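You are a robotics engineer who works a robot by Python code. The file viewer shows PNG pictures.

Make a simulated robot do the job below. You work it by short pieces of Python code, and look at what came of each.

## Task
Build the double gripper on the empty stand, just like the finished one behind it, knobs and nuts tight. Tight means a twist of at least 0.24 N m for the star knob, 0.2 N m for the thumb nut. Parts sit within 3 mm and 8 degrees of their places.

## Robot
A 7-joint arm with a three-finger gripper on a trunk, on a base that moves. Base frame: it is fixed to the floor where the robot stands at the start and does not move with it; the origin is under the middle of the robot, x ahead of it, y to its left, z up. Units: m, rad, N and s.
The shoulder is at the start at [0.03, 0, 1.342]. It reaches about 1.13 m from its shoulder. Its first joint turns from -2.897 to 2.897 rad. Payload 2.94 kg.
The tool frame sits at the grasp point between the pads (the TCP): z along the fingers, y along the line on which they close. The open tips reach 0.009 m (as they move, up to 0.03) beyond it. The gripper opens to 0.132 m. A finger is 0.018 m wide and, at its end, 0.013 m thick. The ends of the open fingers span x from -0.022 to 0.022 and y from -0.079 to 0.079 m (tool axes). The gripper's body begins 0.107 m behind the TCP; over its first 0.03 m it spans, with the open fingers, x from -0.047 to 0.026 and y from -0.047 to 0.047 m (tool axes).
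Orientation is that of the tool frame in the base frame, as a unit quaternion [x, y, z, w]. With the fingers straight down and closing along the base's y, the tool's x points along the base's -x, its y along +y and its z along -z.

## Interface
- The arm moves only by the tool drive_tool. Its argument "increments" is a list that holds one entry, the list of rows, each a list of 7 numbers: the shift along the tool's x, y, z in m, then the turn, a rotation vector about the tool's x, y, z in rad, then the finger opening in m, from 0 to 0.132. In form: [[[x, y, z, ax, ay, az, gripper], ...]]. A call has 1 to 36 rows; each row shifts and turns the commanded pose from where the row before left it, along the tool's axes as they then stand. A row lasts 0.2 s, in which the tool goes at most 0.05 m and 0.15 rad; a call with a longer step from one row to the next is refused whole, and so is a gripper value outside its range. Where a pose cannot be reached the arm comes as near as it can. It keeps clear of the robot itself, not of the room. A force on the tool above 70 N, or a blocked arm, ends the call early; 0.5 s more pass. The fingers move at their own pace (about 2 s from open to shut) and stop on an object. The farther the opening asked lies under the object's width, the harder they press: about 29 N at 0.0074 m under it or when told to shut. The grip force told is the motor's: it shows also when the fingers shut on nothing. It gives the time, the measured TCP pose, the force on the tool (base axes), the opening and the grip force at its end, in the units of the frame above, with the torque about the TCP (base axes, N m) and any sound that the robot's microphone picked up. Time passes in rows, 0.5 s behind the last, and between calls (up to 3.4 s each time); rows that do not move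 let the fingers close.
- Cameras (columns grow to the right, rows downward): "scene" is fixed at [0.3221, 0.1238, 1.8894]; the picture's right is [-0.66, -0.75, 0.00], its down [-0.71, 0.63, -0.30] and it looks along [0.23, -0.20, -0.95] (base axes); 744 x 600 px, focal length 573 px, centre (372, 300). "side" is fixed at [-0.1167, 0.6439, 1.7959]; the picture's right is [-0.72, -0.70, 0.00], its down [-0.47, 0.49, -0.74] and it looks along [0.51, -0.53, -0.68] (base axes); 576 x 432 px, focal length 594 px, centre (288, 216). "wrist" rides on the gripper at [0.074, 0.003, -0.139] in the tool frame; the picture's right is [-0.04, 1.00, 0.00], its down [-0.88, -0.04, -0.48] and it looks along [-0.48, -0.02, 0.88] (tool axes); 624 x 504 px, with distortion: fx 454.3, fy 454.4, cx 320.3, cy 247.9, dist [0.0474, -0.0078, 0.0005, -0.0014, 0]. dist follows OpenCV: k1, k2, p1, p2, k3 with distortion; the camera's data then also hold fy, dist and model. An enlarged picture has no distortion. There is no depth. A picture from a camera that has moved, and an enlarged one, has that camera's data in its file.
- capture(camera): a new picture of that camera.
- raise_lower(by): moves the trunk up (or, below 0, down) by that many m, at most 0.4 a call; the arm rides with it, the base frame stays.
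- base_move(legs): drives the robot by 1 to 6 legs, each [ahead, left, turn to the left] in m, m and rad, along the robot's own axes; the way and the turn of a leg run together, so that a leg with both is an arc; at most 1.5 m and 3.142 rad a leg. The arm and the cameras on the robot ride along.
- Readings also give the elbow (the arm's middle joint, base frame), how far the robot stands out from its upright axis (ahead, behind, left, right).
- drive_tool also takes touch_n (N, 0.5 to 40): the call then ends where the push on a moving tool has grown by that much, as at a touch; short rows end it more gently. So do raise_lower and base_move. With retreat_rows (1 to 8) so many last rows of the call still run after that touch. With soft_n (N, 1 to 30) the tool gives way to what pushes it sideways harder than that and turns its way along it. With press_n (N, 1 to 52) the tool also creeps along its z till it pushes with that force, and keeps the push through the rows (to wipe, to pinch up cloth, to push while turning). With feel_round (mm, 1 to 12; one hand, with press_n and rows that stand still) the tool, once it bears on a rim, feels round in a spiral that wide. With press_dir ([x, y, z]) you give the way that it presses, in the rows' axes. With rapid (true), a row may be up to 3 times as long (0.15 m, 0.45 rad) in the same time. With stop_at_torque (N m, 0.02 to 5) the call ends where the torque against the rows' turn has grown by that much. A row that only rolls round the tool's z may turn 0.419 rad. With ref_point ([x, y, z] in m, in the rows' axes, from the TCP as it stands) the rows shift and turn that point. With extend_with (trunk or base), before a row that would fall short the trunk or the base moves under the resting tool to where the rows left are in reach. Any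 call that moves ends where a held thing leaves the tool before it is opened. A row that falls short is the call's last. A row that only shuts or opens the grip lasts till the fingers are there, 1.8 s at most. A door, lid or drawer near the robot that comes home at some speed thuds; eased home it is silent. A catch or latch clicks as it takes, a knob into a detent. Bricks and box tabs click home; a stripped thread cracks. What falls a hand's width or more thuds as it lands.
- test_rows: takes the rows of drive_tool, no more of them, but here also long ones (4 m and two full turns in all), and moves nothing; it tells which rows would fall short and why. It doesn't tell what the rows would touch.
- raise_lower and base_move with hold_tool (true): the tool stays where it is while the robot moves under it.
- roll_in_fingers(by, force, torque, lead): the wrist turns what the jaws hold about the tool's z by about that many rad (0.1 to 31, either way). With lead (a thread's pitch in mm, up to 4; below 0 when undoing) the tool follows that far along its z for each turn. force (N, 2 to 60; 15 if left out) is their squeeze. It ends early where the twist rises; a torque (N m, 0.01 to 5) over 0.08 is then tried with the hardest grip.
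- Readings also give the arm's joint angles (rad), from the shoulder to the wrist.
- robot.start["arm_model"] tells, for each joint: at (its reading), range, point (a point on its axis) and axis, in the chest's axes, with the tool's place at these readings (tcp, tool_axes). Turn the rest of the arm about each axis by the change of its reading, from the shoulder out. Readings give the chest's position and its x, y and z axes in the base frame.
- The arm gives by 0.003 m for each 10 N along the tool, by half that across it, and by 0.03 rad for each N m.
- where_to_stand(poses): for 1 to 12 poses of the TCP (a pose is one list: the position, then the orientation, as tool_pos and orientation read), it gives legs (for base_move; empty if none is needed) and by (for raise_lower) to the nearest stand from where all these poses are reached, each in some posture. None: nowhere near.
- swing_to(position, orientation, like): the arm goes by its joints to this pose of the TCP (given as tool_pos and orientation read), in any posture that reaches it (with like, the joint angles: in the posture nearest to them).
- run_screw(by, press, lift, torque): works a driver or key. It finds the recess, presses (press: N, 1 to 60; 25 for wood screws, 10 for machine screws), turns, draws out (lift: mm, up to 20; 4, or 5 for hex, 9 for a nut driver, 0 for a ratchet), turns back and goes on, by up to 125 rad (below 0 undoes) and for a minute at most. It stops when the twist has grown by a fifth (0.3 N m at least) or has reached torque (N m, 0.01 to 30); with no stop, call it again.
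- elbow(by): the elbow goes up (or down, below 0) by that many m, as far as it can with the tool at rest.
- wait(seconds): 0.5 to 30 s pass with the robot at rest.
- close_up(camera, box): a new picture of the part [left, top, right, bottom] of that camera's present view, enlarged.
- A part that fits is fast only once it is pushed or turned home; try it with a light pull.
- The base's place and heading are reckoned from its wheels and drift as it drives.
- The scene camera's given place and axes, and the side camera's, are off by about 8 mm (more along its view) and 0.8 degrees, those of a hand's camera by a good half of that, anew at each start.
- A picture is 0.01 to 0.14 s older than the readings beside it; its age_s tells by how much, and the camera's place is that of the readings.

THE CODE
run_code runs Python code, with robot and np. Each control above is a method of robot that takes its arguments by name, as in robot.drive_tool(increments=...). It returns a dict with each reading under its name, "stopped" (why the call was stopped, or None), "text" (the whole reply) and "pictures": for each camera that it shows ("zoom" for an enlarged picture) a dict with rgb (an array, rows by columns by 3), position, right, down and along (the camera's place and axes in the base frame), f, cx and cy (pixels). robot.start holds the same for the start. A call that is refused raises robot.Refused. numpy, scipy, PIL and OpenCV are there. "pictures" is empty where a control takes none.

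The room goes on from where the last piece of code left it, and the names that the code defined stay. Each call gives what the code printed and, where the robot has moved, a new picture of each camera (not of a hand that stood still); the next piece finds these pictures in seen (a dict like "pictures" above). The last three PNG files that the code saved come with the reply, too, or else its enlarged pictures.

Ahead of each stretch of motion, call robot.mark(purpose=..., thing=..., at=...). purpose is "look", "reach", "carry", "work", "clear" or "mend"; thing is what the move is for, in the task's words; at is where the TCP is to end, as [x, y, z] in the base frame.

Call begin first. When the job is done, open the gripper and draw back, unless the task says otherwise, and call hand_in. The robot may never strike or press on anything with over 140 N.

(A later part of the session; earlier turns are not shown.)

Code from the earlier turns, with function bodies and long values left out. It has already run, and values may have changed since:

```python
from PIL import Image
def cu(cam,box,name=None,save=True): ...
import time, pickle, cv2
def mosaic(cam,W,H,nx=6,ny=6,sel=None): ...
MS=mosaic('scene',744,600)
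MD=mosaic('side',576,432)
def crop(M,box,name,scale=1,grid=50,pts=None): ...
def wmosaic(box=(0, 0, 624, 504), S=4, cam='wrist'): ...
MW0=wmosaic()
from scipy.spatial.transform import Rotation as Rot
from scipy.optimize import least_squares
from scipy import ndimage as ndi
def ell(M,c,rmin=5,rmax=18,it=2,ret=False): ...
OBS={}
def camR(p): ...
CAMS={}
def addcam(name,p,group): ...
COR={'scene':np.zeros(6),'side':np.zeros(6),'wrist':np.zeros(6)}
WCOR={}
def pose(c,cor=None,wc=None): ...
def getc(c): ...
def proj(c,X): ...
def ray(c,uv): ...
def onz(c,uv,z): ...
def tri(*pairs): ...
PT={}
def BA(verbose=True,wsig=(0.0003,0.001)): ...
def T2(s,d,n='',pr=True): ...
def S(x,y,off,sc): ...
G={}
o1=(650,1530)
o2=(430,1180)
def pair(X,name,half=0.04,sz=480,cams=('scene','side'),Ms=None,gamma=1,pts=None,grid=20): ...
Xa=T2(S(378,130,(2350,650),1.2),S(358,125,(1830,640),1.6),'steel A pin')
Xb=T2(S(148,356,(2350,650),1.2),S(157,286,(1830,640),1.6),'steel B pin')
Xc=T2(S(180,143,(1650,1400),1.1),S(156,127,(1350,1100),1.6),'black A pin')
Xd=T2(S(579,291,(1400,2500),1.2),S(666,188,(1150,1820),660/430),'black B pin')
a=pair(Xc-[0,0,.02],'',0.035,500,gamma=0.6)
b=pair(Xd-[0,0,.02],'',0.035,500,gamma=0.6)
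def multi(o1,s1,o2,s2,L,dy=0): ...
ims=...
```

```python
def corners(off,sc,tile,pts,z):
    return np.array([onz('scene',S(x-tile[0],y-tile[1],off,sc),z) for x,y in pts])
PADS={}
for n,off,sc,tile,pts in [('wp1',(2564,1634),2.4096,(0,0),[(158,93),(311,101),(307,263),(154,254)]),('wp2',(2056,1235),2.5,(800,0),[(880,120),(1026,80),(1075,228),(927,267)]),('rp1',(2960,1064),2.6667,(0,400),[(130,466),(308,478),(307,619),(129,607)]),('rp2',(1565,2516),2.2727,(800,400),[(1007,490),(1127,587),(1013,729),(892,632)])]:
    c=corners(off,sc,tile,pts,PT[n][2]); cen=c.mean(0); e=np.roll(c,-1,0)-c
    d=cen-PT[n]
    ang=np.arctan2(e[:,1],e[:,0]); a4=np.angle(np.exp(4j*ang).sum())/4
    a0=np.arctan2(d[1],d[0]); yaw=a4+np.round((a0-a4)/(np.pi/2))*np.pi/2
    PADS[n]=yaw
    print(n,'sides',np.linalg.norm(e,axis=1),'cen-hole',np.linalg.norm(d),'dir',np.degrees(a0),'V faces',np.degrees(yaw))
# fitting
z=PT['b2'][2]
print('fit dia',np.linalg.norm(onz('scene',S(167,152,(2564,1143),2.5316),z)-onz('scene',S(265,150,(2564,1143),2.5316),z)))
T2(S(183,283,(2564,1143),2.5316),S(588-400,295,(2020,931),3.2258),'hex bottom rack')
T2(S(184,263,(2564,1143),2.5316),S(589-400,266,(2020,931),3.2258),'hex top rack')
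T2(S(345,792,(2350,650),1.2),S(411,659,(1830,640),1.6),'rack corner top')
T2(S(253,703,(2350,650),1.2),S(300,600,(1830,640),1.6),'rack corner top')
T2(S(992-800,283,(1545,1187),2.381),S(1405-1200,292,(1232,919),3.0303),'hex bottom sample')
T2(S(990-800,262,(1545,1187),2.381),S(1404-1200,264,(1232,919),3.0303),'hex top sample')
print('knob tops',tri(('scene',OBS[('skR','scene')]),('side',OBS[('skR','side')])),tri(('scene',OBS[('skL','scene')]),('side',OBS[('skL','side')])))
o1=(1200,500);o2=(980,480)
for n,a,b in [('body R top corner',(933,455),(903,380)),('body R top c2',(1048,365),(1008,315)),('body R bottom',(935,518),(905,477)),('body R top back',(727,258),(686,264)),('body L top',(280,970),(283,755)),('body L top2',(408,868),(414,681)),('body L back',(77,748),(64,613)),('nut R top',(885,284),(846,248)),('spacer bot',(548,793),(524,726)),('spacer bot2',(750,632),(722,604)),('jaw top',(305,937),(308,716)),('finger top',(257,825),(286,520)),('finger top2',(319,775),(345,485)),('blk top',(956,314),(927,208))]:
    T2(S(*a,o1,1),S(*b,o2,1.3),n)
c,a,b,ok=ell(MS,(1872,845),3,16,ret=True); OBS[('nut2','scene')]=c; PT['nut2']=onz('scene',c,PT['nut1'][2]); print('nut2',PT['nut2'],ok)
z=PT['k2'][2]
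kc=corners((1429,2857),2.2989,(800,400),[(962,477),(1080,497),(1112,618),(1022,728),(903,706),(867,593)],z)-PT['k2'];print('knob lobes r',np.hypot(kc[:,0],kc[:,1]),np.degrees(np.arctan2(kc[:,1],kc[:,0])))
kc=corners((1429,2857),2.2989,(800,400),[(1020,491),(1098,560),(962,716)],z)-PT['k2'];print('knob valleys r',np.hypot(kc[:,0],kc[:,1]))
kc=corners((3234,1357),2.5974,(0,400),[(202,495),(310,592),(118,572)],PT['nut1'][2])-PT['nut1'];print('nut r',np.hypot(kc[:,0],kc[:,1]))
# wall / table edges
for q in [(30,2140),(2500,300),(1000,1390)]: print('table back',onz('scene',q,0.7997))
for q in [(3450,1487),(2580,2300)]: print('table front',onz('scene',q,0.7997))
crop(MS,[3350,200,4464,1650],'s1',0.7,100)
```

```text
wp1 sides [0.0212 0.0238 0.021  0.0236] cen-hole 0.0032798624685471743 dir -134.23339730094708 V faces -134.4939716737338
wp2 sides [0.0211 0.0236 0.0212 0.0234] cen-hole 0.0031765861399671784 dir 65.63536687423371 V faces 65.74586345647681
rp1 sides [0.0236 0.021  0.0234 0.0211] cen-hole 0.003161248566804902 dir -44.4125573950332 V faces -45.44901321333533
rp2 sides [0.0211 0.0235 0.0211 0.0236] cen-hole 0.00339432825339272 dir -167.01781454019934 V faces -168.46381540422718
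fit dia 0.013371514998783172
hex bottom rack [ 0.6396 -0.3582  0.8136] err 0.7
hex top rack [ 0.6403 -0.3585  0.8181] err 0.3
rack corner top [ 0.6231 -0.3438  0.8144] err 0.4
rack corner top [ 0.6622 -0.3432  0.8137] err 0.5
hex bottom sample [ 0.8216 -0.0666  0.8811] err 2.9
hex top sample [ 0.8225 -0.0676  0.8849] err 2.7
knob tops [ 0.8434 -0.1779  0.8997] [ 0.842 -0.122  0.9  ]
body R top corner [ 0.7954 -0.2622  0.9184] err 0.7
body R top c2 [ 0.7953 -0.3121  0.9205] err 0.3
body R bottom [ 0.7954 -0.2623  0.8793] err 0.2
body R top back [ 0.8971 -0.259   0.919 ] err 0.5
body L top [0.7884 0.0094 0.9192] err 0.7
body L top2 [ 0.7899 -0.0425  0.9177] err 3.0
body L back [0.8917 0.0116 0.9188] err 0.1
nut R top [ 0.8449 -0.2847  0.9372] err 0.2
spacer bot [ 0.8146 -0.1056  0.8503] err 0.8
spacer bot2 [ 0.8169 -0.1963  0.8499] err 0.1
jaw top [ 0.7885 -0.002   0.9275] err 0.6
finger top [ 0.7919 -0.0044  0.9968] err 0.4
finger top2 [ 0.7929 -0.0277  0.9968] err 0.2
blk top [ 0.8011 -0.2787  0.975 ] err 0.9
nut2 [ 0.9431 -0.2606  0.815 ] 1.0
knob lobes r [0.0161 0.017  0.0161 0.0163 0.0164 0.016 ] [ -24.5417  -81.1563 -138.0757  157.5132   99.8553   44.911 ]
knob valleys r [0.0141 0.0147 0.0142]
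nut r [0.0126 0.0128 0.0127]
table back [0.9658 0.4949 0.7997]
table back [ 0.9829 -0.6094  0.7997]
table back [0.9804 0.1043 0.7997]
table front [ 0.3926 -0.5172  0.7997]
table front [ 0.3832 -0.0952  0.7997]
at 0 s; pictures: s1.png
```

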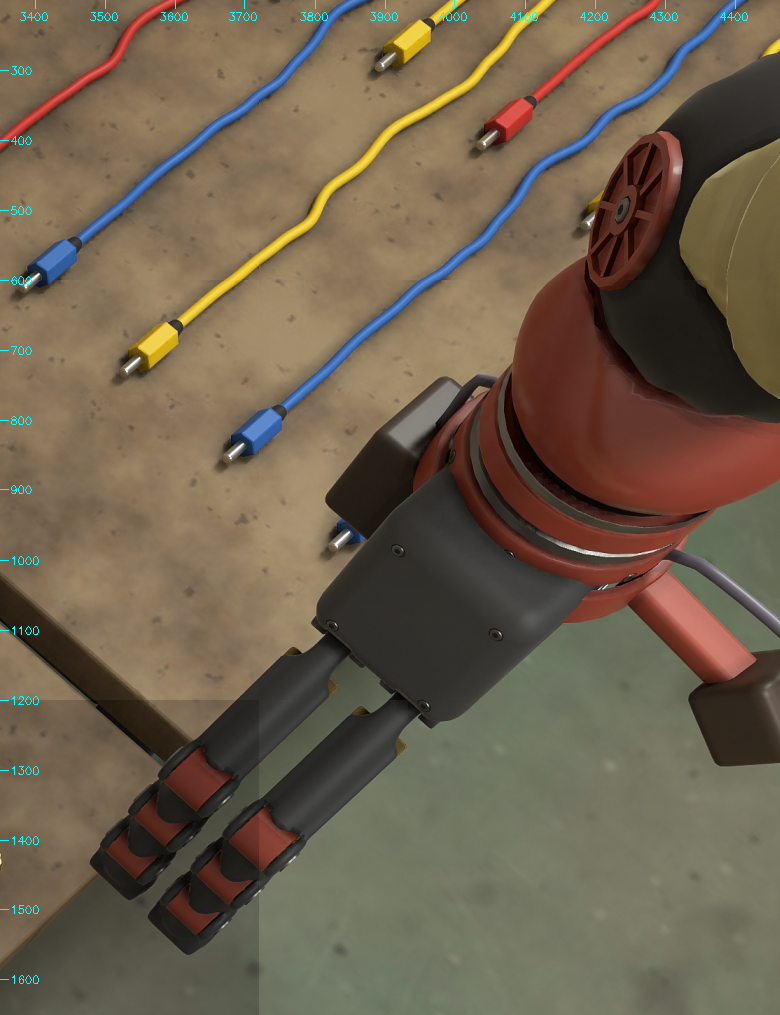

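```python
crop(MD,[2600,0,3400,720],'s1',1.4,100)
crop(MW0,[0,500,2496,2016],'s2',0.55,200)
crop(MS,[3400,1050,4050,1620],'s3',1.5,50)
```

```text
at 0 s; pictures: s1.png, s2.png, s3.png
```

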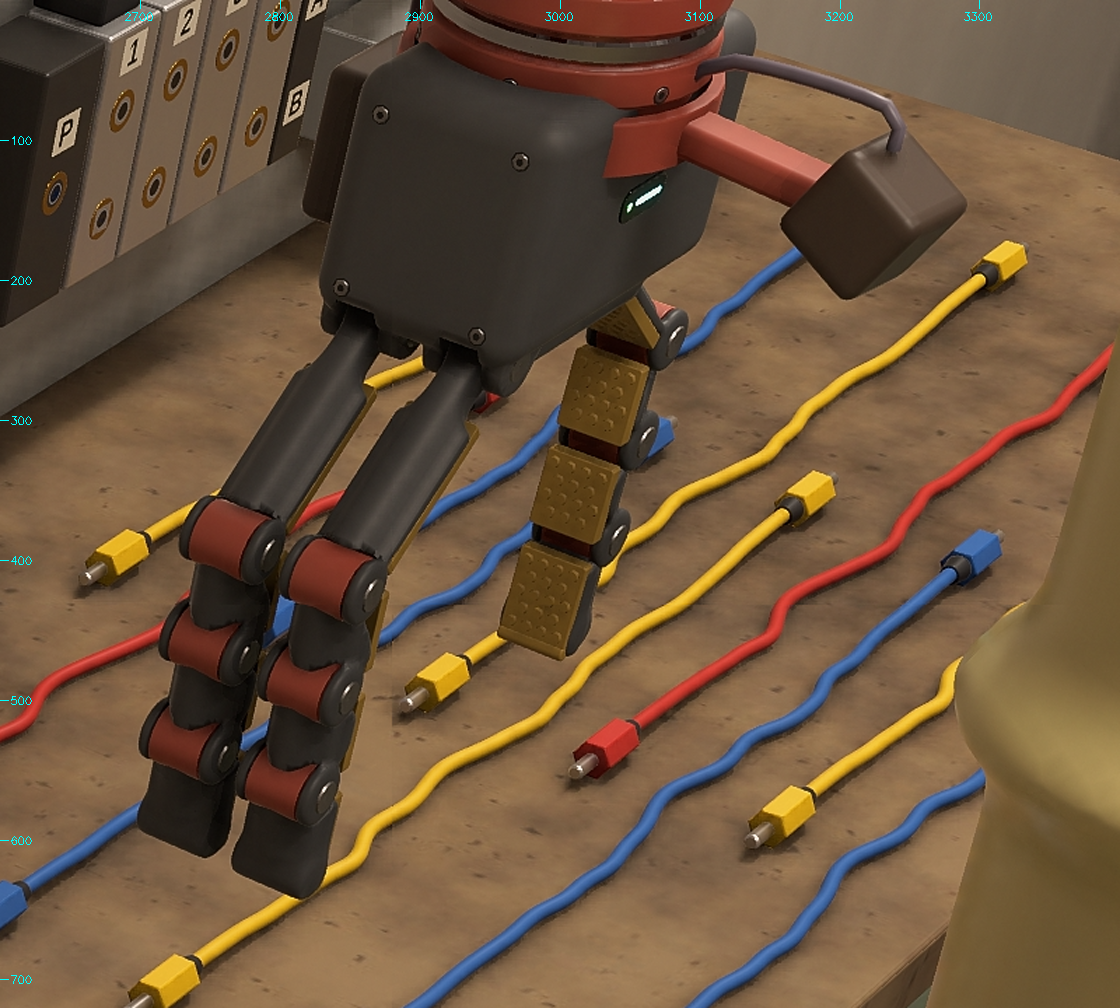

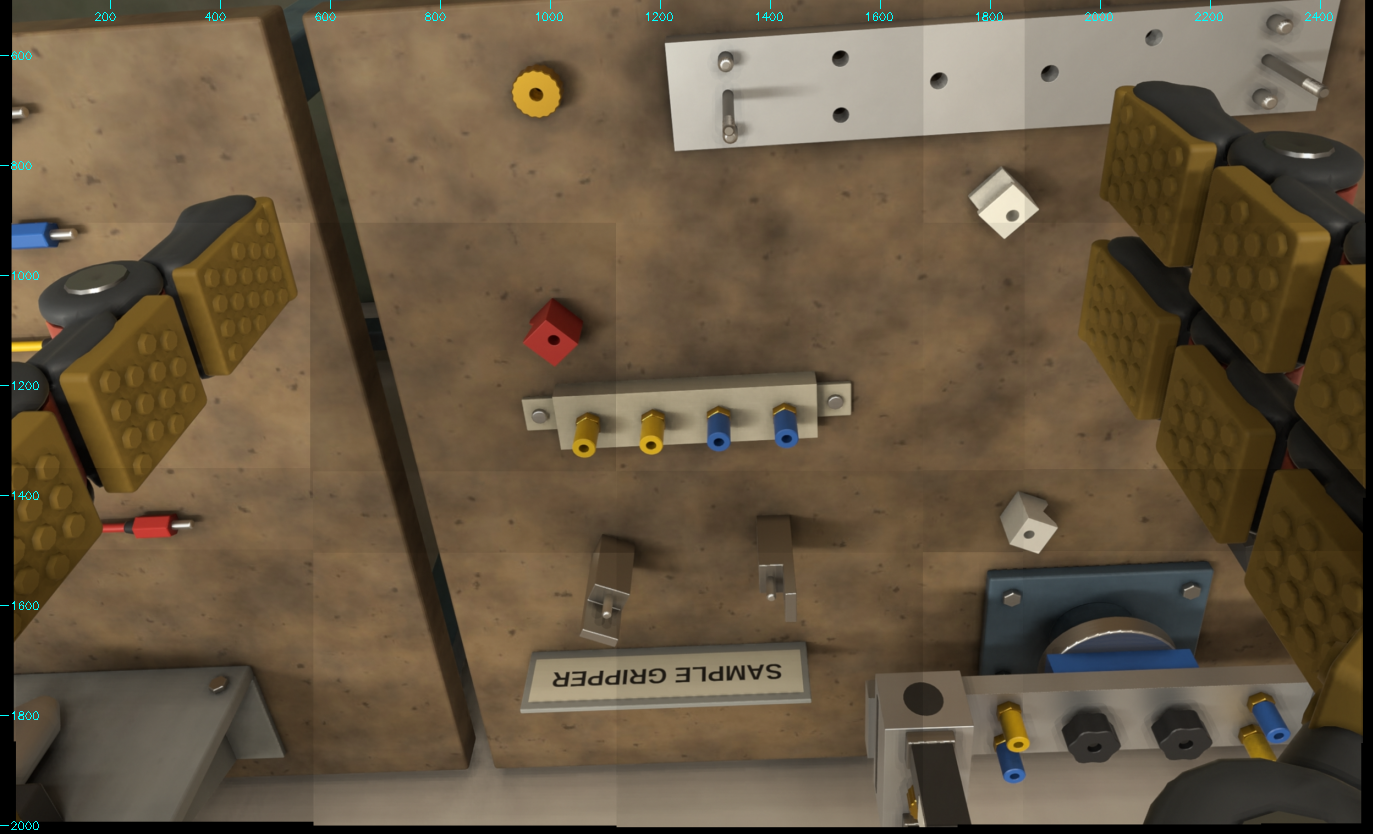

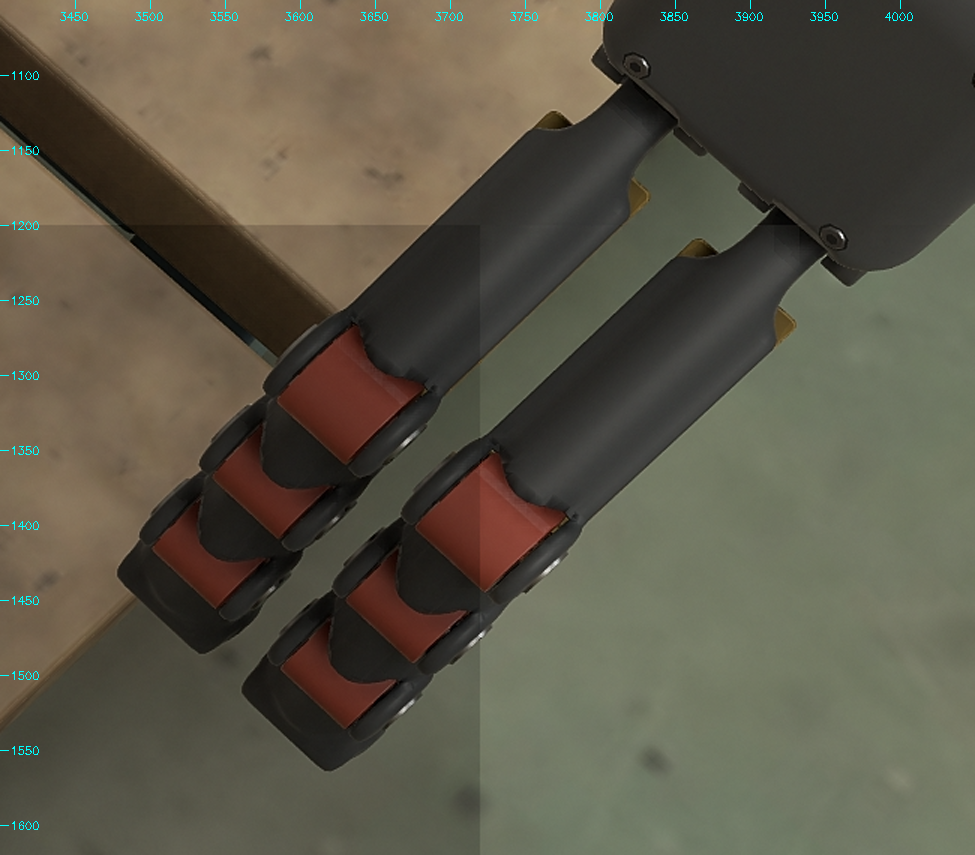

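```python
R0=Rot.from_quat([0,1,0,0]).as_matrix()
def Rz(a): return Rot.from_rotvec([0,0,a]).as_matrix()
def ori(yaw,tilt=None):
    R=Rz(np.radians(yaw))@R0
    if tilt is not None: R=Rot.from_rotvec(np.radians(tilt)).as_matrix()@R
    return R
def quat(R): return Rot.from_matrix(R).as_quat().tolist()
st=robot.start; p0=np.array(st['tool_pos']); Rs=Rot.from_quat(st['orientation']).as_matrix()
def tool(X,p=p0,R=Rs): return (np.asarray(X)-p)@R
for a,b in [((3824,1094),(2843.6,205)),((3955,1209),(2940,240)),((3918.6,985.7),(2871.4,81.4)),((4058.6,1105.7),(2971.4,115))]:
    print('screw',tool(T2(np.array(a),np.array(b),pr=False)))
for a,b in [(S(271,199,(0,500),.55),S(563,658,(2600,0),1.4)),(S(297,292,(0,500),.55),S(498,633,(2600,0),1.4))]:
    X=tri(('w0',a),('side',b)); print('thumb tip',tool(X),proj('w0',X)-a)
print('cam box',tool(tri(('scene',S(722,765,(3350,200),.7)),('side',S(845,298,(2600,0),1.4)))))
print('back box',tool(tri(('scene',S(327,498,(3350,200),.7)),('side',S(303,208,(2600,0),1.4)))))
for P in ([[0.837,0.247,0.83]+quat(ori(-25))],[[0.762,-0.478,0.86]+quat(ori(-25))],[[0.943,-0.26,0.83]+quat(ori(0,[0,-15,0]))],[[0.42,0.16,0.83]+quat(ori(0))],
  [[0.837,0.247,0.83]+quat(ori(-25)),[0.762,-0.478,0.86]+quat(ori(-25)),[0.943,-0.26,0.83]+quat(ori(0,[0,-15,0])),[0.42,0.16,0.83]+quat(ori(0)),[0.438,-0.256,0.83]+quat(ori(90)),[0.59,-0.02,1.05]+quat(ori(90))]):
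    print(robot.where_to_stand(poses=P)['text'])
crop(MS,[2200,2400,4464,3600],'s1',0.5,200); crop(MD,[2200,600,3456,2592],'s2',0.5,200)
```

```text
screw [-0.0142  0.0434 -0.1197]
screw [ 0.0197  0.0435 -0.1197]
screw [-0.0144  0.0432 -0.1595]
screw [ 0.0196  0.0431 -0.1595]
thumb tip [ 0.0122 -0.0688  0.0074] [-1.2494 -3.5877]
thumb tip [-0.0055 -0.0688  0.0077] [0.2529 1.2117]
cam box [ 0.0851  0.0119 -0.1398]
back box [-0.043   0.0112 -0.1183]
legs: [[0.225, 0.0, 0.0]]
by: 0.0
legs: [[0.225, -0.075, 0.0]]
by: 0.0
legs: [[0.225, -0.075, 0.0]]
by: 0.0
legs: []
by: 0.0
legs: [[0.225, -0.075, 0.0]]
by: 0.0
at 0 s; pictures: scene, wrist, side, s1.png, s2.png
```

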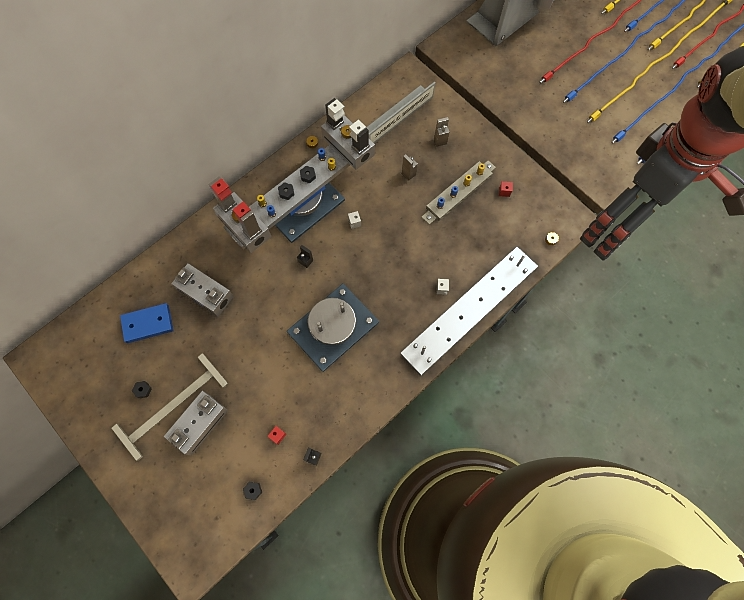

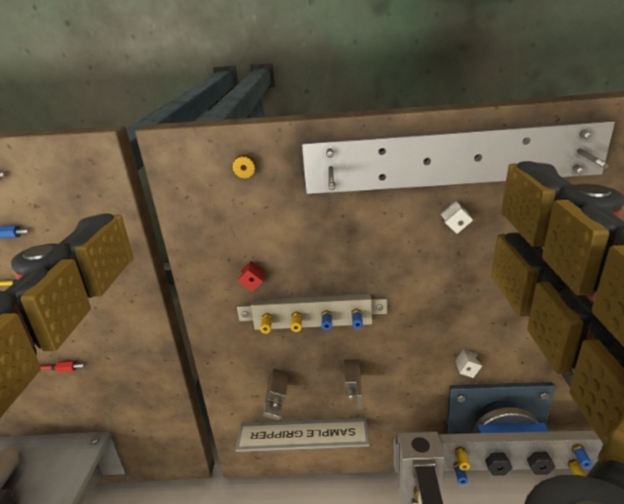

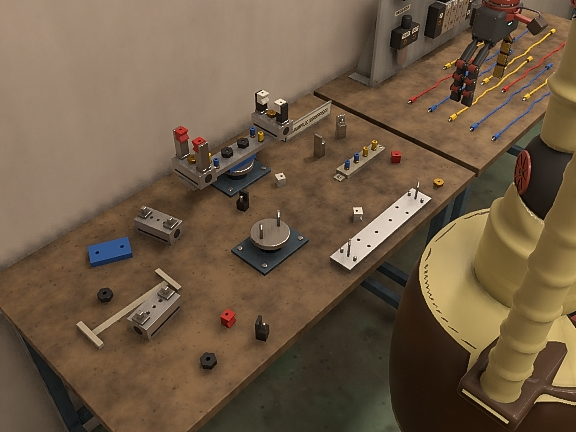

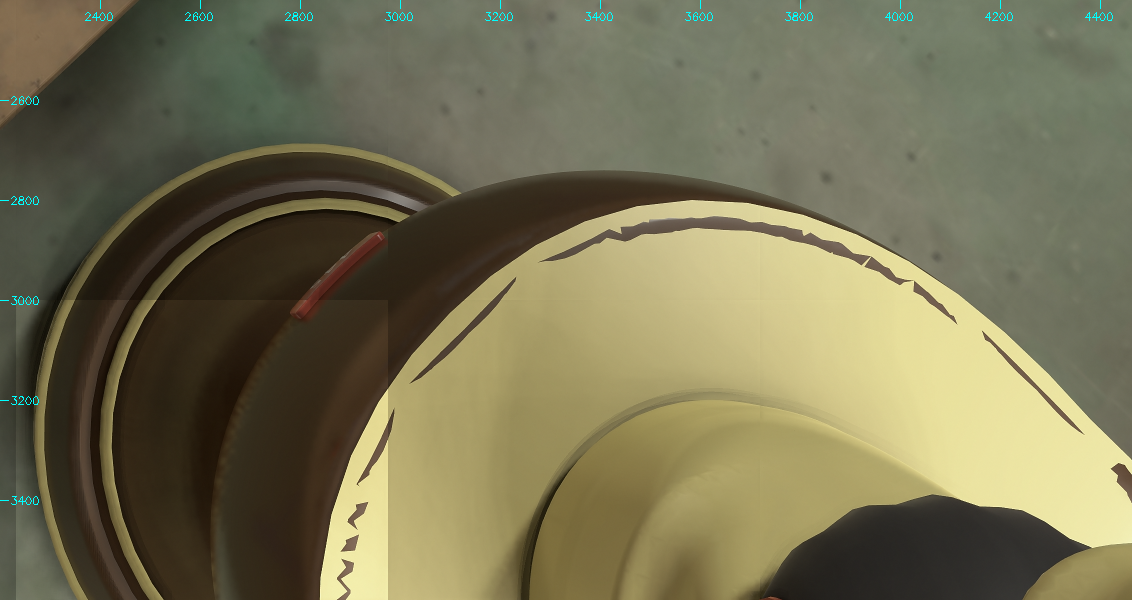

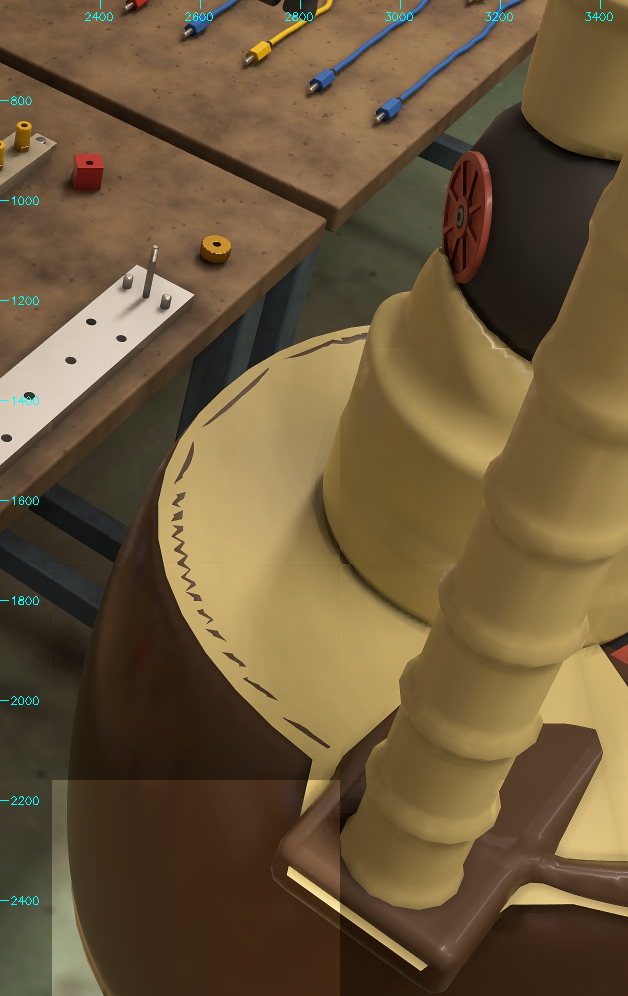

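```python
for c,q in [('scene',(2630,3450)),('scene',(2800,3030)),('scene',(3100,2800)),('scene',(3400,2742)),('scene',(3800,2835)),('side',(2337,2250)),('side',(2400,1850)),('side',(2520,1530)),('scene',(2270,3280)),('scene',(2800,2688))]:
    t,d=ray(c,q); s=-(t[:2]@d[:2])/(d[:2]@d[:2]); X=t+s*d; print(c,q,'r',np.hypot(*X[:2]).round(3),'z',X[2].round(3),' on z=0.05:',onz(c,q,0.05))
AM=robot.start['arm_model']
Q0=np.array(AM['at']);AX=np.array(AM['axis']);AX/=np.linalg.norm(AX,axis=1)[:,None];PP=np.array(AM['point']);RG=np.array(AM['range'])
TA=np.array(AM['tool_axes']).T; u,s,vt=np.linalg.svd(TA); TA=u@vt
def fk(q,chest=np.array([0.0037,-0.0024,1.3413]),allp=False):
    R=np.eye(3);t=np.zeros(3);P=[]
    for i in range(7):
        P.append(R@PP[i]+t+chest)
        Ri=Rot.from_rotvec(AX[i]*(q[i]-Q0[i])).as_matrix()
        t=t+R@(PP[i]-Ri@PP[i]); R=R@Ri
    p=R@np.array(AM['tcp'])+t+chest
    return (p,R@TA,np.array(P)) if allp else (p,R@TA)
def ik(p,R,chest,q0=Q0):
    def res(q):
        a,b=fk(q,chest); return np.r_[(a-p)*100,Rot.from_matrix(b@R.T).as_rotvec()*30,(q-q0)[1:4]*0.01]
    s=least_squares(res,np.clip(q0,RG[:,0]+1e-3,RG[:,1]-1e-3),bounds=(RG[:,0],RG[:,1]))
    a,b=fk(s.x,chest); return s.x,np.linalg.norm(a-p)
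print(np.linalg.norm(np.diff(PP,axis=0),axis=1))
targets={'spacer':([0.837,0.247,0.832],ori(-25)),'body1':([0.8155,0.123,0.845],ori(15)),'steelA':([0.762,-0.478,0.86],ori(-25)),'nut2':([0.94,-0.26,0.83],ori(0,[0,-15,0])),'blackB':([0.42,0.16,0.84],ori(-25)),'plate':([0.438,-0.256,0.832],ori(90)),'standhi':([0.59,-0.02,1.08],ori(90)),'stand':([0.59,-0.02,0.89],ori(0))}
for dx in (0,0.06,0.1,0.13):
  for dz in (0,-0.1,-0.2,-0.3):
    ch=np.array([0.0037+dx,-0.0024,1.3413+dz]); s=''
    for n,(p,R) in targets.items():
        q,e=ik(np.array(p),R,ch); s+=f' {n} {e*1000:.0f}/{np.linalg.norm(np.array(p)-R[:,2]*0.268-ch-PP[1]):.2f}'
    print(dx,dz,s)
```

```text
scene (2630, 3450) r 0.125 z 0.075  on z=0.05: [-0.0023  0.1249  0.05  ]
scene (2800, 3030) r 0.108 z -0.057  on z=0.05: [ 0.0824 -0.0727  0.05  ]
scene (3100, 2800) r 0.198 z 0.807  on z=0.05: [ 0.0609 -0.2679  0.05  ]
scene (3400, 2742) r 0.202 z 1.096  on z=0.05: [-0.0215 -0.4067  0.05  ]
scene (3800, 2835) r 0.176 z 1.249  on z=0.05: [-0.1893 -0.5286  0.05  ]
side (2337, 2250) r 0.189 z 0.851  on z=0.05: [ 0.4084 -0.3909  0.05  ]
side (2400, 1850) r 0.195 z 1.043  on z=0.05: [ 0.5522 -0.6461  0.05  ]
side (2520, 1530) r 0.183 z 1.166  on z=0.05: [ 0.6573 -0.9251  0.05  ]
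scene (2270, 3280) r 0.266 z -0.391  on z=0.05: [0.1713 0.2071 0.05  ]
scene (2800, 2688) r 0.256 z 0.659  on z=0.05: [ 0.2036 -0.1899  0.05  ]
[0.178  0.2236 0.2275 0.1385 0.2807 0.07  ]
0 0  spacer 7/0.88 body1 0/0.83 steelA 20/0.90 nut2 32/0.92 blackB 0/0.48 plate 0/0.54 standhi 0/0.56 stand 0/0.59
0 -0.1  spacer 0/0.86 body1 0/0.81 steelA 9/0.88 nut2 17/0.89 blackB 0/0.44 plate 0/0.50 standhi 0/0.57 stand 0/0.57
0 -0.2  spacer 0/0.85 body1 0/0.80 steelA 5/0.87 nut2 9/0.88 blackB 0/0.42 plate 0/0.48 standhi 0/0.60 stand 0/0.56
0 -0.3  spacer 0/0.85 body1 0/0.80 steelA 7/0.88 nut2 9/0.88 blackB 0/0.43 plate 0/0.49 standhi 0/0.64 stand 0/0.57
0.06 0  spacer 0/0.82 body1 0/0.77 steelA 0/0.85 nut2 0/0.86 blackB 0/0.44 plate 0/0.50 standhi 0/0.50 stand 0/0.53
0.06 -0.1  spacer 0/0.80 body1 0/0.75 steelA 0/0.83 nut2 0/0.84 blackB 0/0.39 plate 0/0.46 standhi 0/0.51 stand 0/0.51
0.06 -0.2  spacer 0/0.79 body1 0/0.74 steelA 0/0.82 nut2 0/0.82 blackB 0/0.37 plate 0/0.43 standhi 0/0.54 stand 0/0.50
0.06 -0.3  spacer 0/0.79 body1 0/0.74 steelA 0/0.83 nut2 0/0.82 blackB 0/0.37 plate 0/0.44 standhi 0/0.59 stand 0/0.51
0.1 0  spacer 0/0.79 body1 0/0.73 steelA 0/0.82 nut2 0/0.83 blackB 0/0.41 plate 0/0.47 standhi 0/0.46 stand 0/0.50
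0.1 -0.1  spacer 0/0.76 body1 0/0.71 steelA 0/0.80 nut2 0/0.80 blackB 0/0.36 plate 0/0.43 standhi 0/0.47 stand 0/0.47
0.1 -0.2  spacer 0/0.75 body1 0/0.70 steelA 0/0.79 nut2 0/0.79 blackB 0/0.33 plate 0/0.40 standhi 0/0.50 stand 0/0.46
0.1 -0.3  spacer 0/0.75 body1 0/0.70 steelA 0/0.80 nut2 0/0.79 blackB 0/0.34 plate 0/0.40 standhi 0/0.55 stand 0/0.47
0.13 0  spacer 0/0.76 body1 0/0.71 steelA 0/0.80 nut2 0/0.80 blackB 0/0.38 plate 0/0.45 standhi 0/0.43 stand 0/0.47
0.13 -0.1  spacer 0/0.73 body1 0/0.68 steelA 0/0.78 nut2 0/0.77 blackB 0/0.33 plate 0/0.40 standhi 0/0.44 stand 0/0.44
0.13 -0.2  spacer 0/0.72 body1 0/0.67 steelA 0/0.77 nut2 0/0.76 blackB 0/0.31 plate 0/0.38 standhi 0/0.48 stand 0/0.43
0.13 -0.3  spacer 0/0.72 body1 0/0.67 steelA 0/0.77 nut2 0/0.76 blackB 0/0.31 plate 0/0.38 standhi 0/0.53 stand 0/0.45
at 0 s; pictures: none, as the robot has not moved
```

```python
def warp(c,M,P):
    u=proj(c,P)-0.5
    return cv2.remap(M['rgb'],u[...,0].astype(np.float32),u[...,1].astype(np.float32),cv2.INTER_LINEAR)
def hp(im,s1=2,s2=12):
    g=im.astype(float).mean(-1); return ndi.gaussian_filter(g,s1)-ndi.gaussian_filter(g,s2)
for (ya,yb) in [(0.1,0.3),(-0.55,-0.35)]:
    Y,Zz=np.meshgrid(np.arange(ya,yb,0.001),np.arange(0.84,0.98,0.001)); out=[]
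    for xw in np.arange(0.96,1.08,0.004):
        P=np.stack([np.full_like(Y,xw),Y,Zz],-1)
        a=hp(warp('scene',MS,P));b=hp(warp('side',MD,P)); out.append((np.corrcoef(a.ravel(),b.ravel())[0,1].round(2),xw.round(3)))
    print(sorted(out)[-4:])
# table height from texture
for (xa,ya) in [(0.45,0.0),(0.88,0.33),(0.52,-0.42),(0.66,0.08)]:
    X,Y=np.meshgrid(np.arange(xa,xa+.06,0.0004),np.arange(ya,ya+.08,0.0004)); out=[]
    for z in np.arange(0.795,0.805,0.0002):
        P=np.stack([X,Y,np.full_like(X,z)],-1)
        a=hp(warp('scene',MS,P));b=hp(warp('side',MD,P)); out.append((np.corrcoef(a.ravel(),b.ravel())[0,1].round(3),z.round(4)))
    print('table',sorted(out)[-1])
Y,X=np.meshgrid(np.arange(0.52,-0.64,-0.0008),np.arange(1.05,0.34,-0.0008))
top=warp('scene',MS,np.stack([X,Y,np.full_like(X,0.7997)],-1))
for x in np.arange(0.4,1.05,0.1): 
    r=int((1.05-x)/0.0008); cv2.line(top,(0,r),(15,r),(0,255,255),1); cv2.putText(top,'%.1f'%x,(18,r+4),0,0.45,(0,255,255),1)
for y in np.arange(-0.6,0.51,0.1):
    c=int((0.52-y)/0.0008); cv2.line(top,(c,0),(c,15),(0,255,255),1); cv2.putText(top,'%.1f'%y,(c-12,30),0,0.45,(0,255,255),1)
Image.fromarray(top).save('s1.png')
pair(np.array([0.8449,-0.2847,0.93]),'s2',0.03,600,gamma=0.7);pair(np.array([0.8407,-0.015,0.93]),'s3',0.03,600,gamma=0.7);
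```

```text
[(np.float64(0.7), np.float64(0.992)), (np.float64(0.71), np.float64(0.98)), (np.float64(0.89), np.float64(0.988)), (np.float64(0.91), np.float64(0.984))]
[(np.float64(0.06), np.float64(0.968)), (np.float64(0.07), np.float64(0.964)), (np.float64(0.09), np.float64(0.984)), (np.float64(0.11), np.float64(0.988))]
table (np.float64(0.984), np.float64(0.7992))
table (np.float64(0.994), np.float64(0.7994))
table (np.float64(0.931), np.float64(0.7992))
table (np.float64(0.991), np.float64(0.7994))
s2 scene off [1998, 709] sc 3.4091
s2 side off [1564, 618] sc 4.4776
s3 scene off [1341, 1199] sc 3.2258
s3 side off [1085, 881] sc 4.1096
at 0 s; pictures: s1.png, s2.png, s3.png
```

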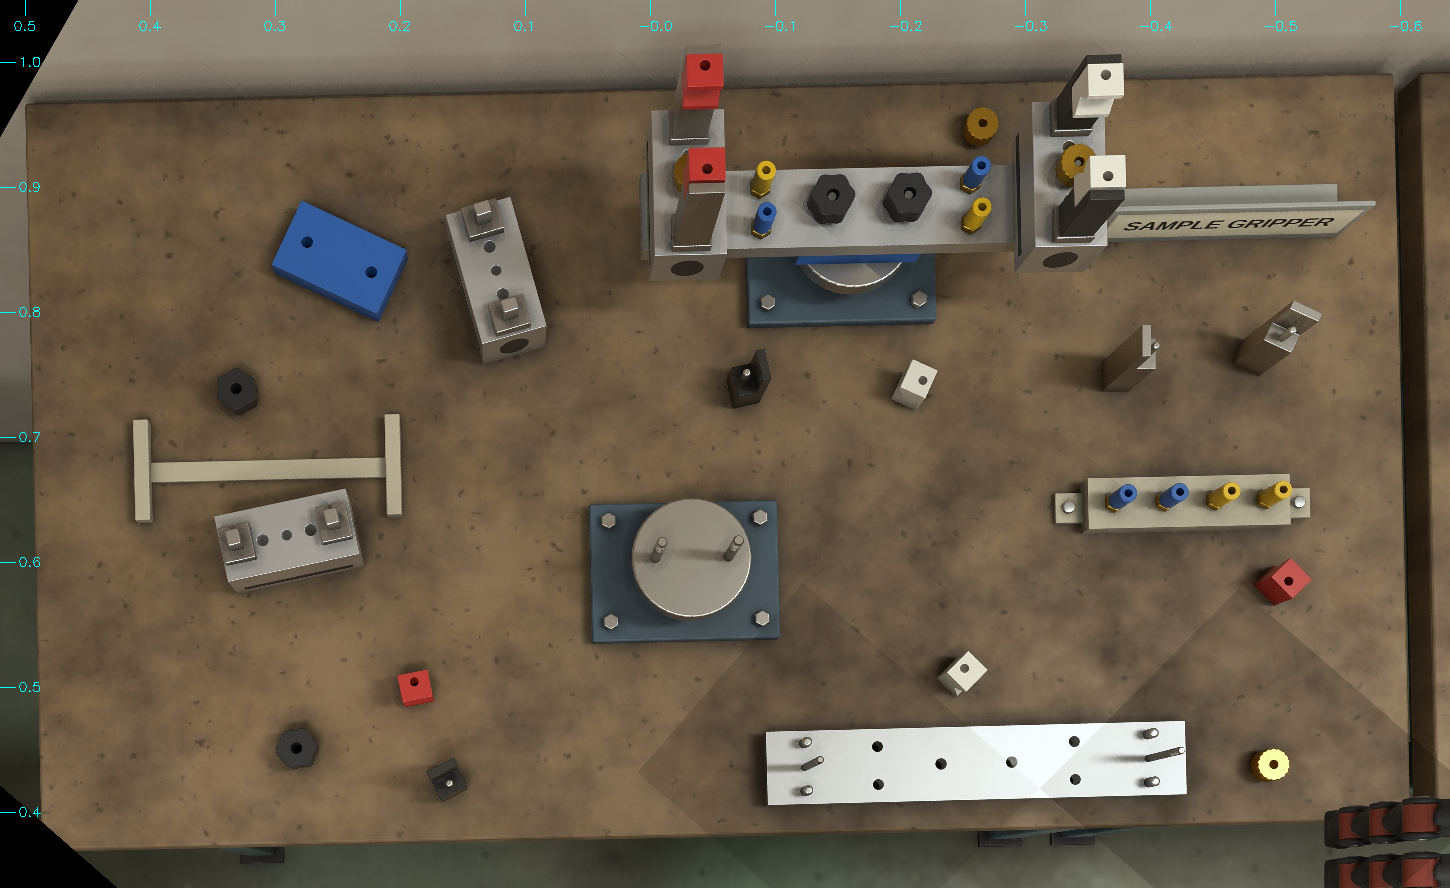

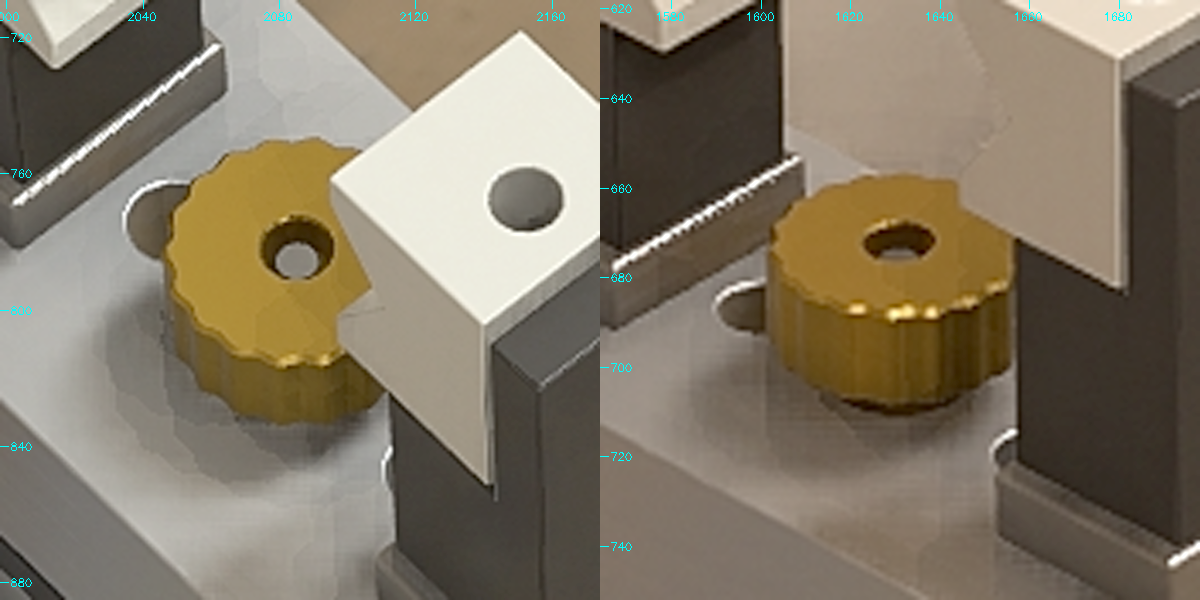

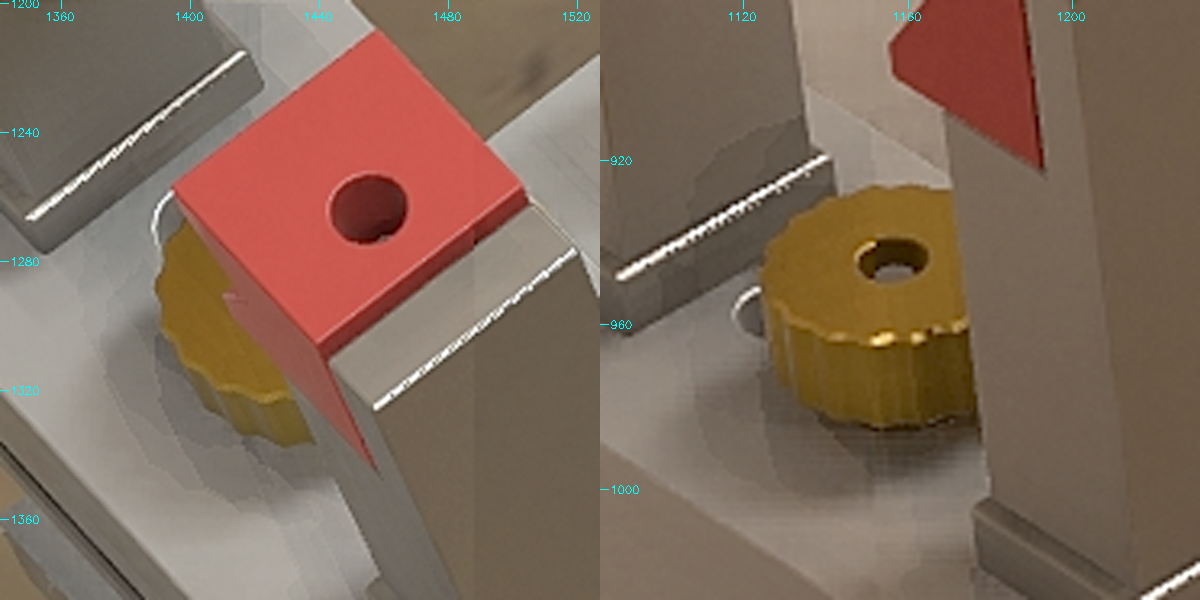

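```python
ZT=0.7993
print('sample nut top',T2(S(297,247,(1998,709),3.4091),S(299,240,(1564,618),4.4776),pr=False))
LAST={'r':robot.start}
def cur():
    r=LAST['r']; return np.array(r['tool_pos']),Rot.from_quat(r['orientation']).as_matrix()
def show(r):
    LAST['r']=r
    p,R=cur()
    yaw=np.degrees(np.arctan2(-R[0,1],R[1,1])); 
    print('t',r['t'],'p',p,'yaw %.2f'%yaw,'zaxis',R[:,2],'F',r['wrist_force'],'T',r['wrist_torque'],'w',r['gripper_width'],'gf',r['gripper_force'],'stop',r['stopped'])
    ex=[l for l in r['text'].split('\n') if l.split(':')[0] not in ('t','tool_pos','orientation','wrist_force','wrist_torque','gripper_width','gripper_force','joint angles','elbow','trunk travel left (down, up)','robot x, y, heading','stands out','chest position','chest axes')]
    if ex: print('   ',ex)
    return r
robot.mark(purpose='reach',thing='blue spacer',at=[0.453,-0.436,1.172])
r=show(robot.base_move(legs=[[0.10,-0.04,0.0]]))
print(r['text'])
```

```text
sample nut top [ 0.8467 -0.2861  0.9355]
t 1.9 p [ 0.453  -0.4386  1.1716] yaw -0.11 zaxis [-0.004  0.002 -1.   ] F [0.5, 0.6, 1.1] T [-0.04, -0.02, 0.0] w 0.1318 gf 0.0 stop None
t: 1.9
tool_pos: [0.453, -0.4386, 1.1716]
orientation: [0.001, 1.0, 0.001, -0.002]
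wrist_force: [0.5, 0.6, 1.1]
wrist_torque: [-0.04, -0.02, 0.0]
gripper_width: 0.1318
gripper_force: 0.0
joint angles: [0.89, 0.14, 0.492, 1.768, 0.0, 0.742, -0.892]
elbow: [0.2549, -0.1942, 1.7209]
trunk travel left (down, up): [-0.405, 0.135]
robot x, y, heading: [0.1025, -0.0396, -0.004]
stands out: [0.419, 0.299, 0.27, 0.485]
chest position: [0.1061, -0.0442, 1.3403]
chest axes: [[1.0, -0.0026, -0.0037], [0.0026, 1.0, 0.0023], [0.0036, -0.0023, 1.0]]
at 2 s; pictures: scene, wrist, side
```

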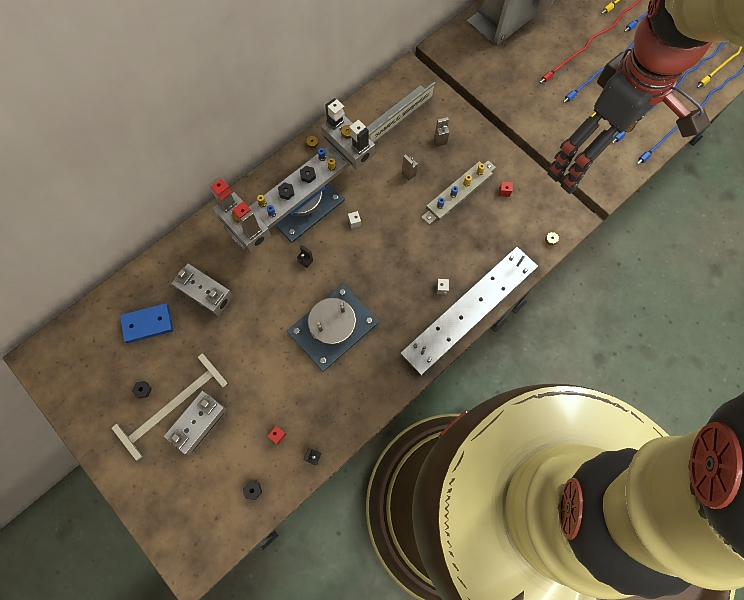

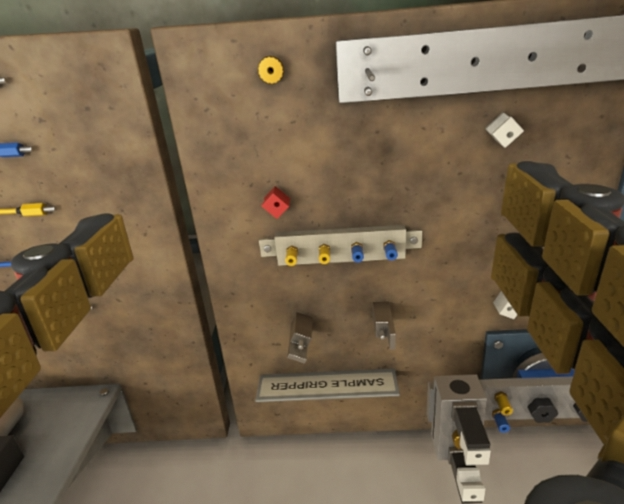

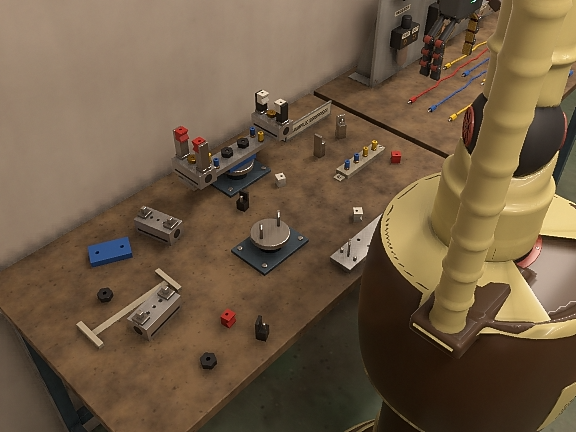

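```python
RES=0.0004
gx=np.arange(0.385,0.985,RES); gy=np.arange(-0.59,0.49,RES)
GY,GX=np.meshgrid(gy,gx); GP=np.stack([GX,GY,np.full_like(GX,ZT)],-1)
def bp(im,s1=1.6,s2=8):
    g=np.log(im.astype(np.float32).mean(-1)+5); return cv2.GaussianBlur(g,(0,0),s1)-cv2.GaussianBlur(g,(0,0),s2)
OS=bp(warp('scene',MS,GP)); OD=bp(warp('side',MD,GP))
hw=22
def lncc(a,b,k):
    m=lambda x:cv2.blur(x,(k,k)); return (m(a*b)-m(a)*m(b))/np.sqrt((m(a*a)-m(a)**2)*(m(b*b)-m(b)**2)+1e-12)
N=lncc(OS,OD,2*hw+1); sd=np.sqrt(cv2.blur(OS*OS,(2*hw+1,)*2))
sc=np.where((N>0.85)&(sd<0.05),-OS,0); mx=(sc==ndi.maximum_filter(sc,35))&(sc>0.03)
mx[:60]=mx[-60:]=False; mx[:,:60]=mx[:,-60:]=False
FI=np.argwhere(mx); print(len(FI),'features')
# map<->base and hand-eye
CEN=np.array([0.6,-0.03,0.87]); SIM=np.zeros(7)
def m2b(X,S_=None):
    S_=SIM if S_ is None else S_; return (1+S_[6])*(np.asarray(X)-CEN)@Rot.from_rotvec(S_[3:6]).as_matrix().T+CEN+S_[:3]
def b2m(X,S_=None):
    S_=SIM if S_ is None else S_; return ((np.asarray(X)-CEN-S_[:3])@Rot.from_rotvec(S_[3:6]).as_matrix())/(1+S_[6])+CEN
def Rsim(S_=None): return Rot.from_rotvec((SIM if S_ is None else S_)[3:6]).as_matrix()
HE=COR['wrist'].copy()
COR['none']=np.zeros(6)
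def wcam(p,S_=None,H_=None):
    H_=HE if H_ is None else H_
    R=camR(p); t=np.array(p['position'])+R@H_[:3]; R=R@Rot.from_rotvec(H_[3:]).as_matrix()
    return dict(R=Rsim(S_).T@R,t=b2m(t,S_),f=p['f'],cx=p['cx'],cy=p['cy'],g='none',rgb=p.get('rgb'))
def subpk(r):
    i,j=np.unravel_index(r.argmax(),r.shape)
    if i in(0,r.shape[0]-1) or j in(0,r.shape[1]-1): return None
    di=0.5*(r[i-1,j]-r[i+1,j])/(r[i-1,j]-2*r[i,j]+r[i+1,j]); dj=0.5*(r[i,j-1]-r[i,j+1])/(r[i,j-1]-2*r[i,j]+r[i,j+1])
    return i+di,j+dj,r[i,j]
def locate(M,verbose=True,srs=(35,6)):
    c=wcam(M); c0=dict(c)
    for sr in srs:
        q=(GP[FI[:,0],FI[:,1]]-c['t'])@c['R']; u=proj(c,GP[FI[:,0],FI[:,1]]); Hh,Ww=M['rgb'].shape[:2]
        vis=(q[:,2]>0.05)&(u[:,0]>40)&(u[:,1]>40)&(u[:,0]<Ww-40)&(u[:,1]<Hh-40)
        OW=bp(warp(c,M,GP)); Xs=[];Us=[];Ds=[]
        for i,j in FI[vis]:
            r=cv2.matchTemplate(OW[i-hw-sr:i+hw+sr+1,j-hw-sr:j+hw+sr+1],OS[i-hw:i+hw+1,j-hw:j+hw+1],cv2.TM_CCOEFF_NORMED)
            k=subpk(r)
            if k is None or k[2]<0.8: continue
            d=np.array([k[0]-sr,k[1]-sr,0])*RES; Xs.append(GP[i,j]); Us.append(proj(c,GP[i,j]+d)); Ds.append(d)
        if len(Xs)<6: print('too few features',len(Xs)); return None
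        Xs=np.array(Xs);Us=np.array(Us);Ds=np.array(Ds)
        keep=np.linalg.norm(Ds-np.median(Ds,0),axis=1)<0.005
        def mk(p): return dict(c,R=Rot.from_rotvec(p[3:]).as_matrix()@c['R'],t=c['t']+p[:3])
        for _ in range(2):
            s=least_squares(lambda p:(proj(mk(p),Xs[keep])-Us[keep]).ravel(),np.zeros(6),loss='cauchy',f_scale=0.7,x_scale=1e-3)
            e=np.linalg.norm(proj(mk(s.x),Xs)-Us,axis=1); keep=e<max(1.0,3*np.median(e[keep]))
        c=mk(s.x)
    c['X']=Xs[keep];c['U']=Us[keep];c['raw']={k:v for k,v in M.items() if k!='rgb'};c['tcp']=cur()
    C=np.linalg.inv(s.jac.T@s.jac)*np.mean(e[keep]**2)/2; c['C']=C
    if verbose: print('locate n',keep.sum(),'rms px %.2f'%np.sqrt(np.mean(e[keep]**2)),'dt mm',((c['t']-c0['t'])*1000).round(2),'drot mrad',(Rot.from_matrix(c['R']@c0['R'].T).as_rotvec()*1000).round(1),'sig',(np.sqrt(np.diag(C))*1000).round(2))
    return c
c0=locate(MW0); print(c0['t']-pose(CAMS['w0'],None,WCOR['w0'])[1])
M1=wmosaic(S=3); c1=locate(M1)
for n in ['ph_Rb','nut1','y1','b2','rp1','wp1']:
    u=proj(c1,PT[n]); print(n,(ell(M1,u,2,8 if n in('y1','b2') else 14)-u).round(2))
VIEWS=[c1]
```

```text
729 features
locate n 179 rms px 0.37 dt mm [-0.07  0.09 -0.09] drot mrad [-0.5 -0.   0.1] sig [0.06 0.09 0.07 0.14 0.13 0.07]
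[-0.0001  0.0001 -0.0001]
locate n 176 rms px 0.35 dt mm [0.55 1.61 0.24] drot mrad [ 0.4 -0.5 -0.1] sig [0.08 0.12 0.07 0.2  0.16 0.06]
ph_Rb [ 0.19 -0.06]
nut1 [0.32 0.18]
y1 [ 0.17 -0.06]
b2 [ 0.23 -0.01]
rp1 [ 0.11 -0.02]
wp1 [ 0.09 -0.17]
at 2 s; pictures: 137_zoom.png, 138_zoom.png, 139_zoom.png
```

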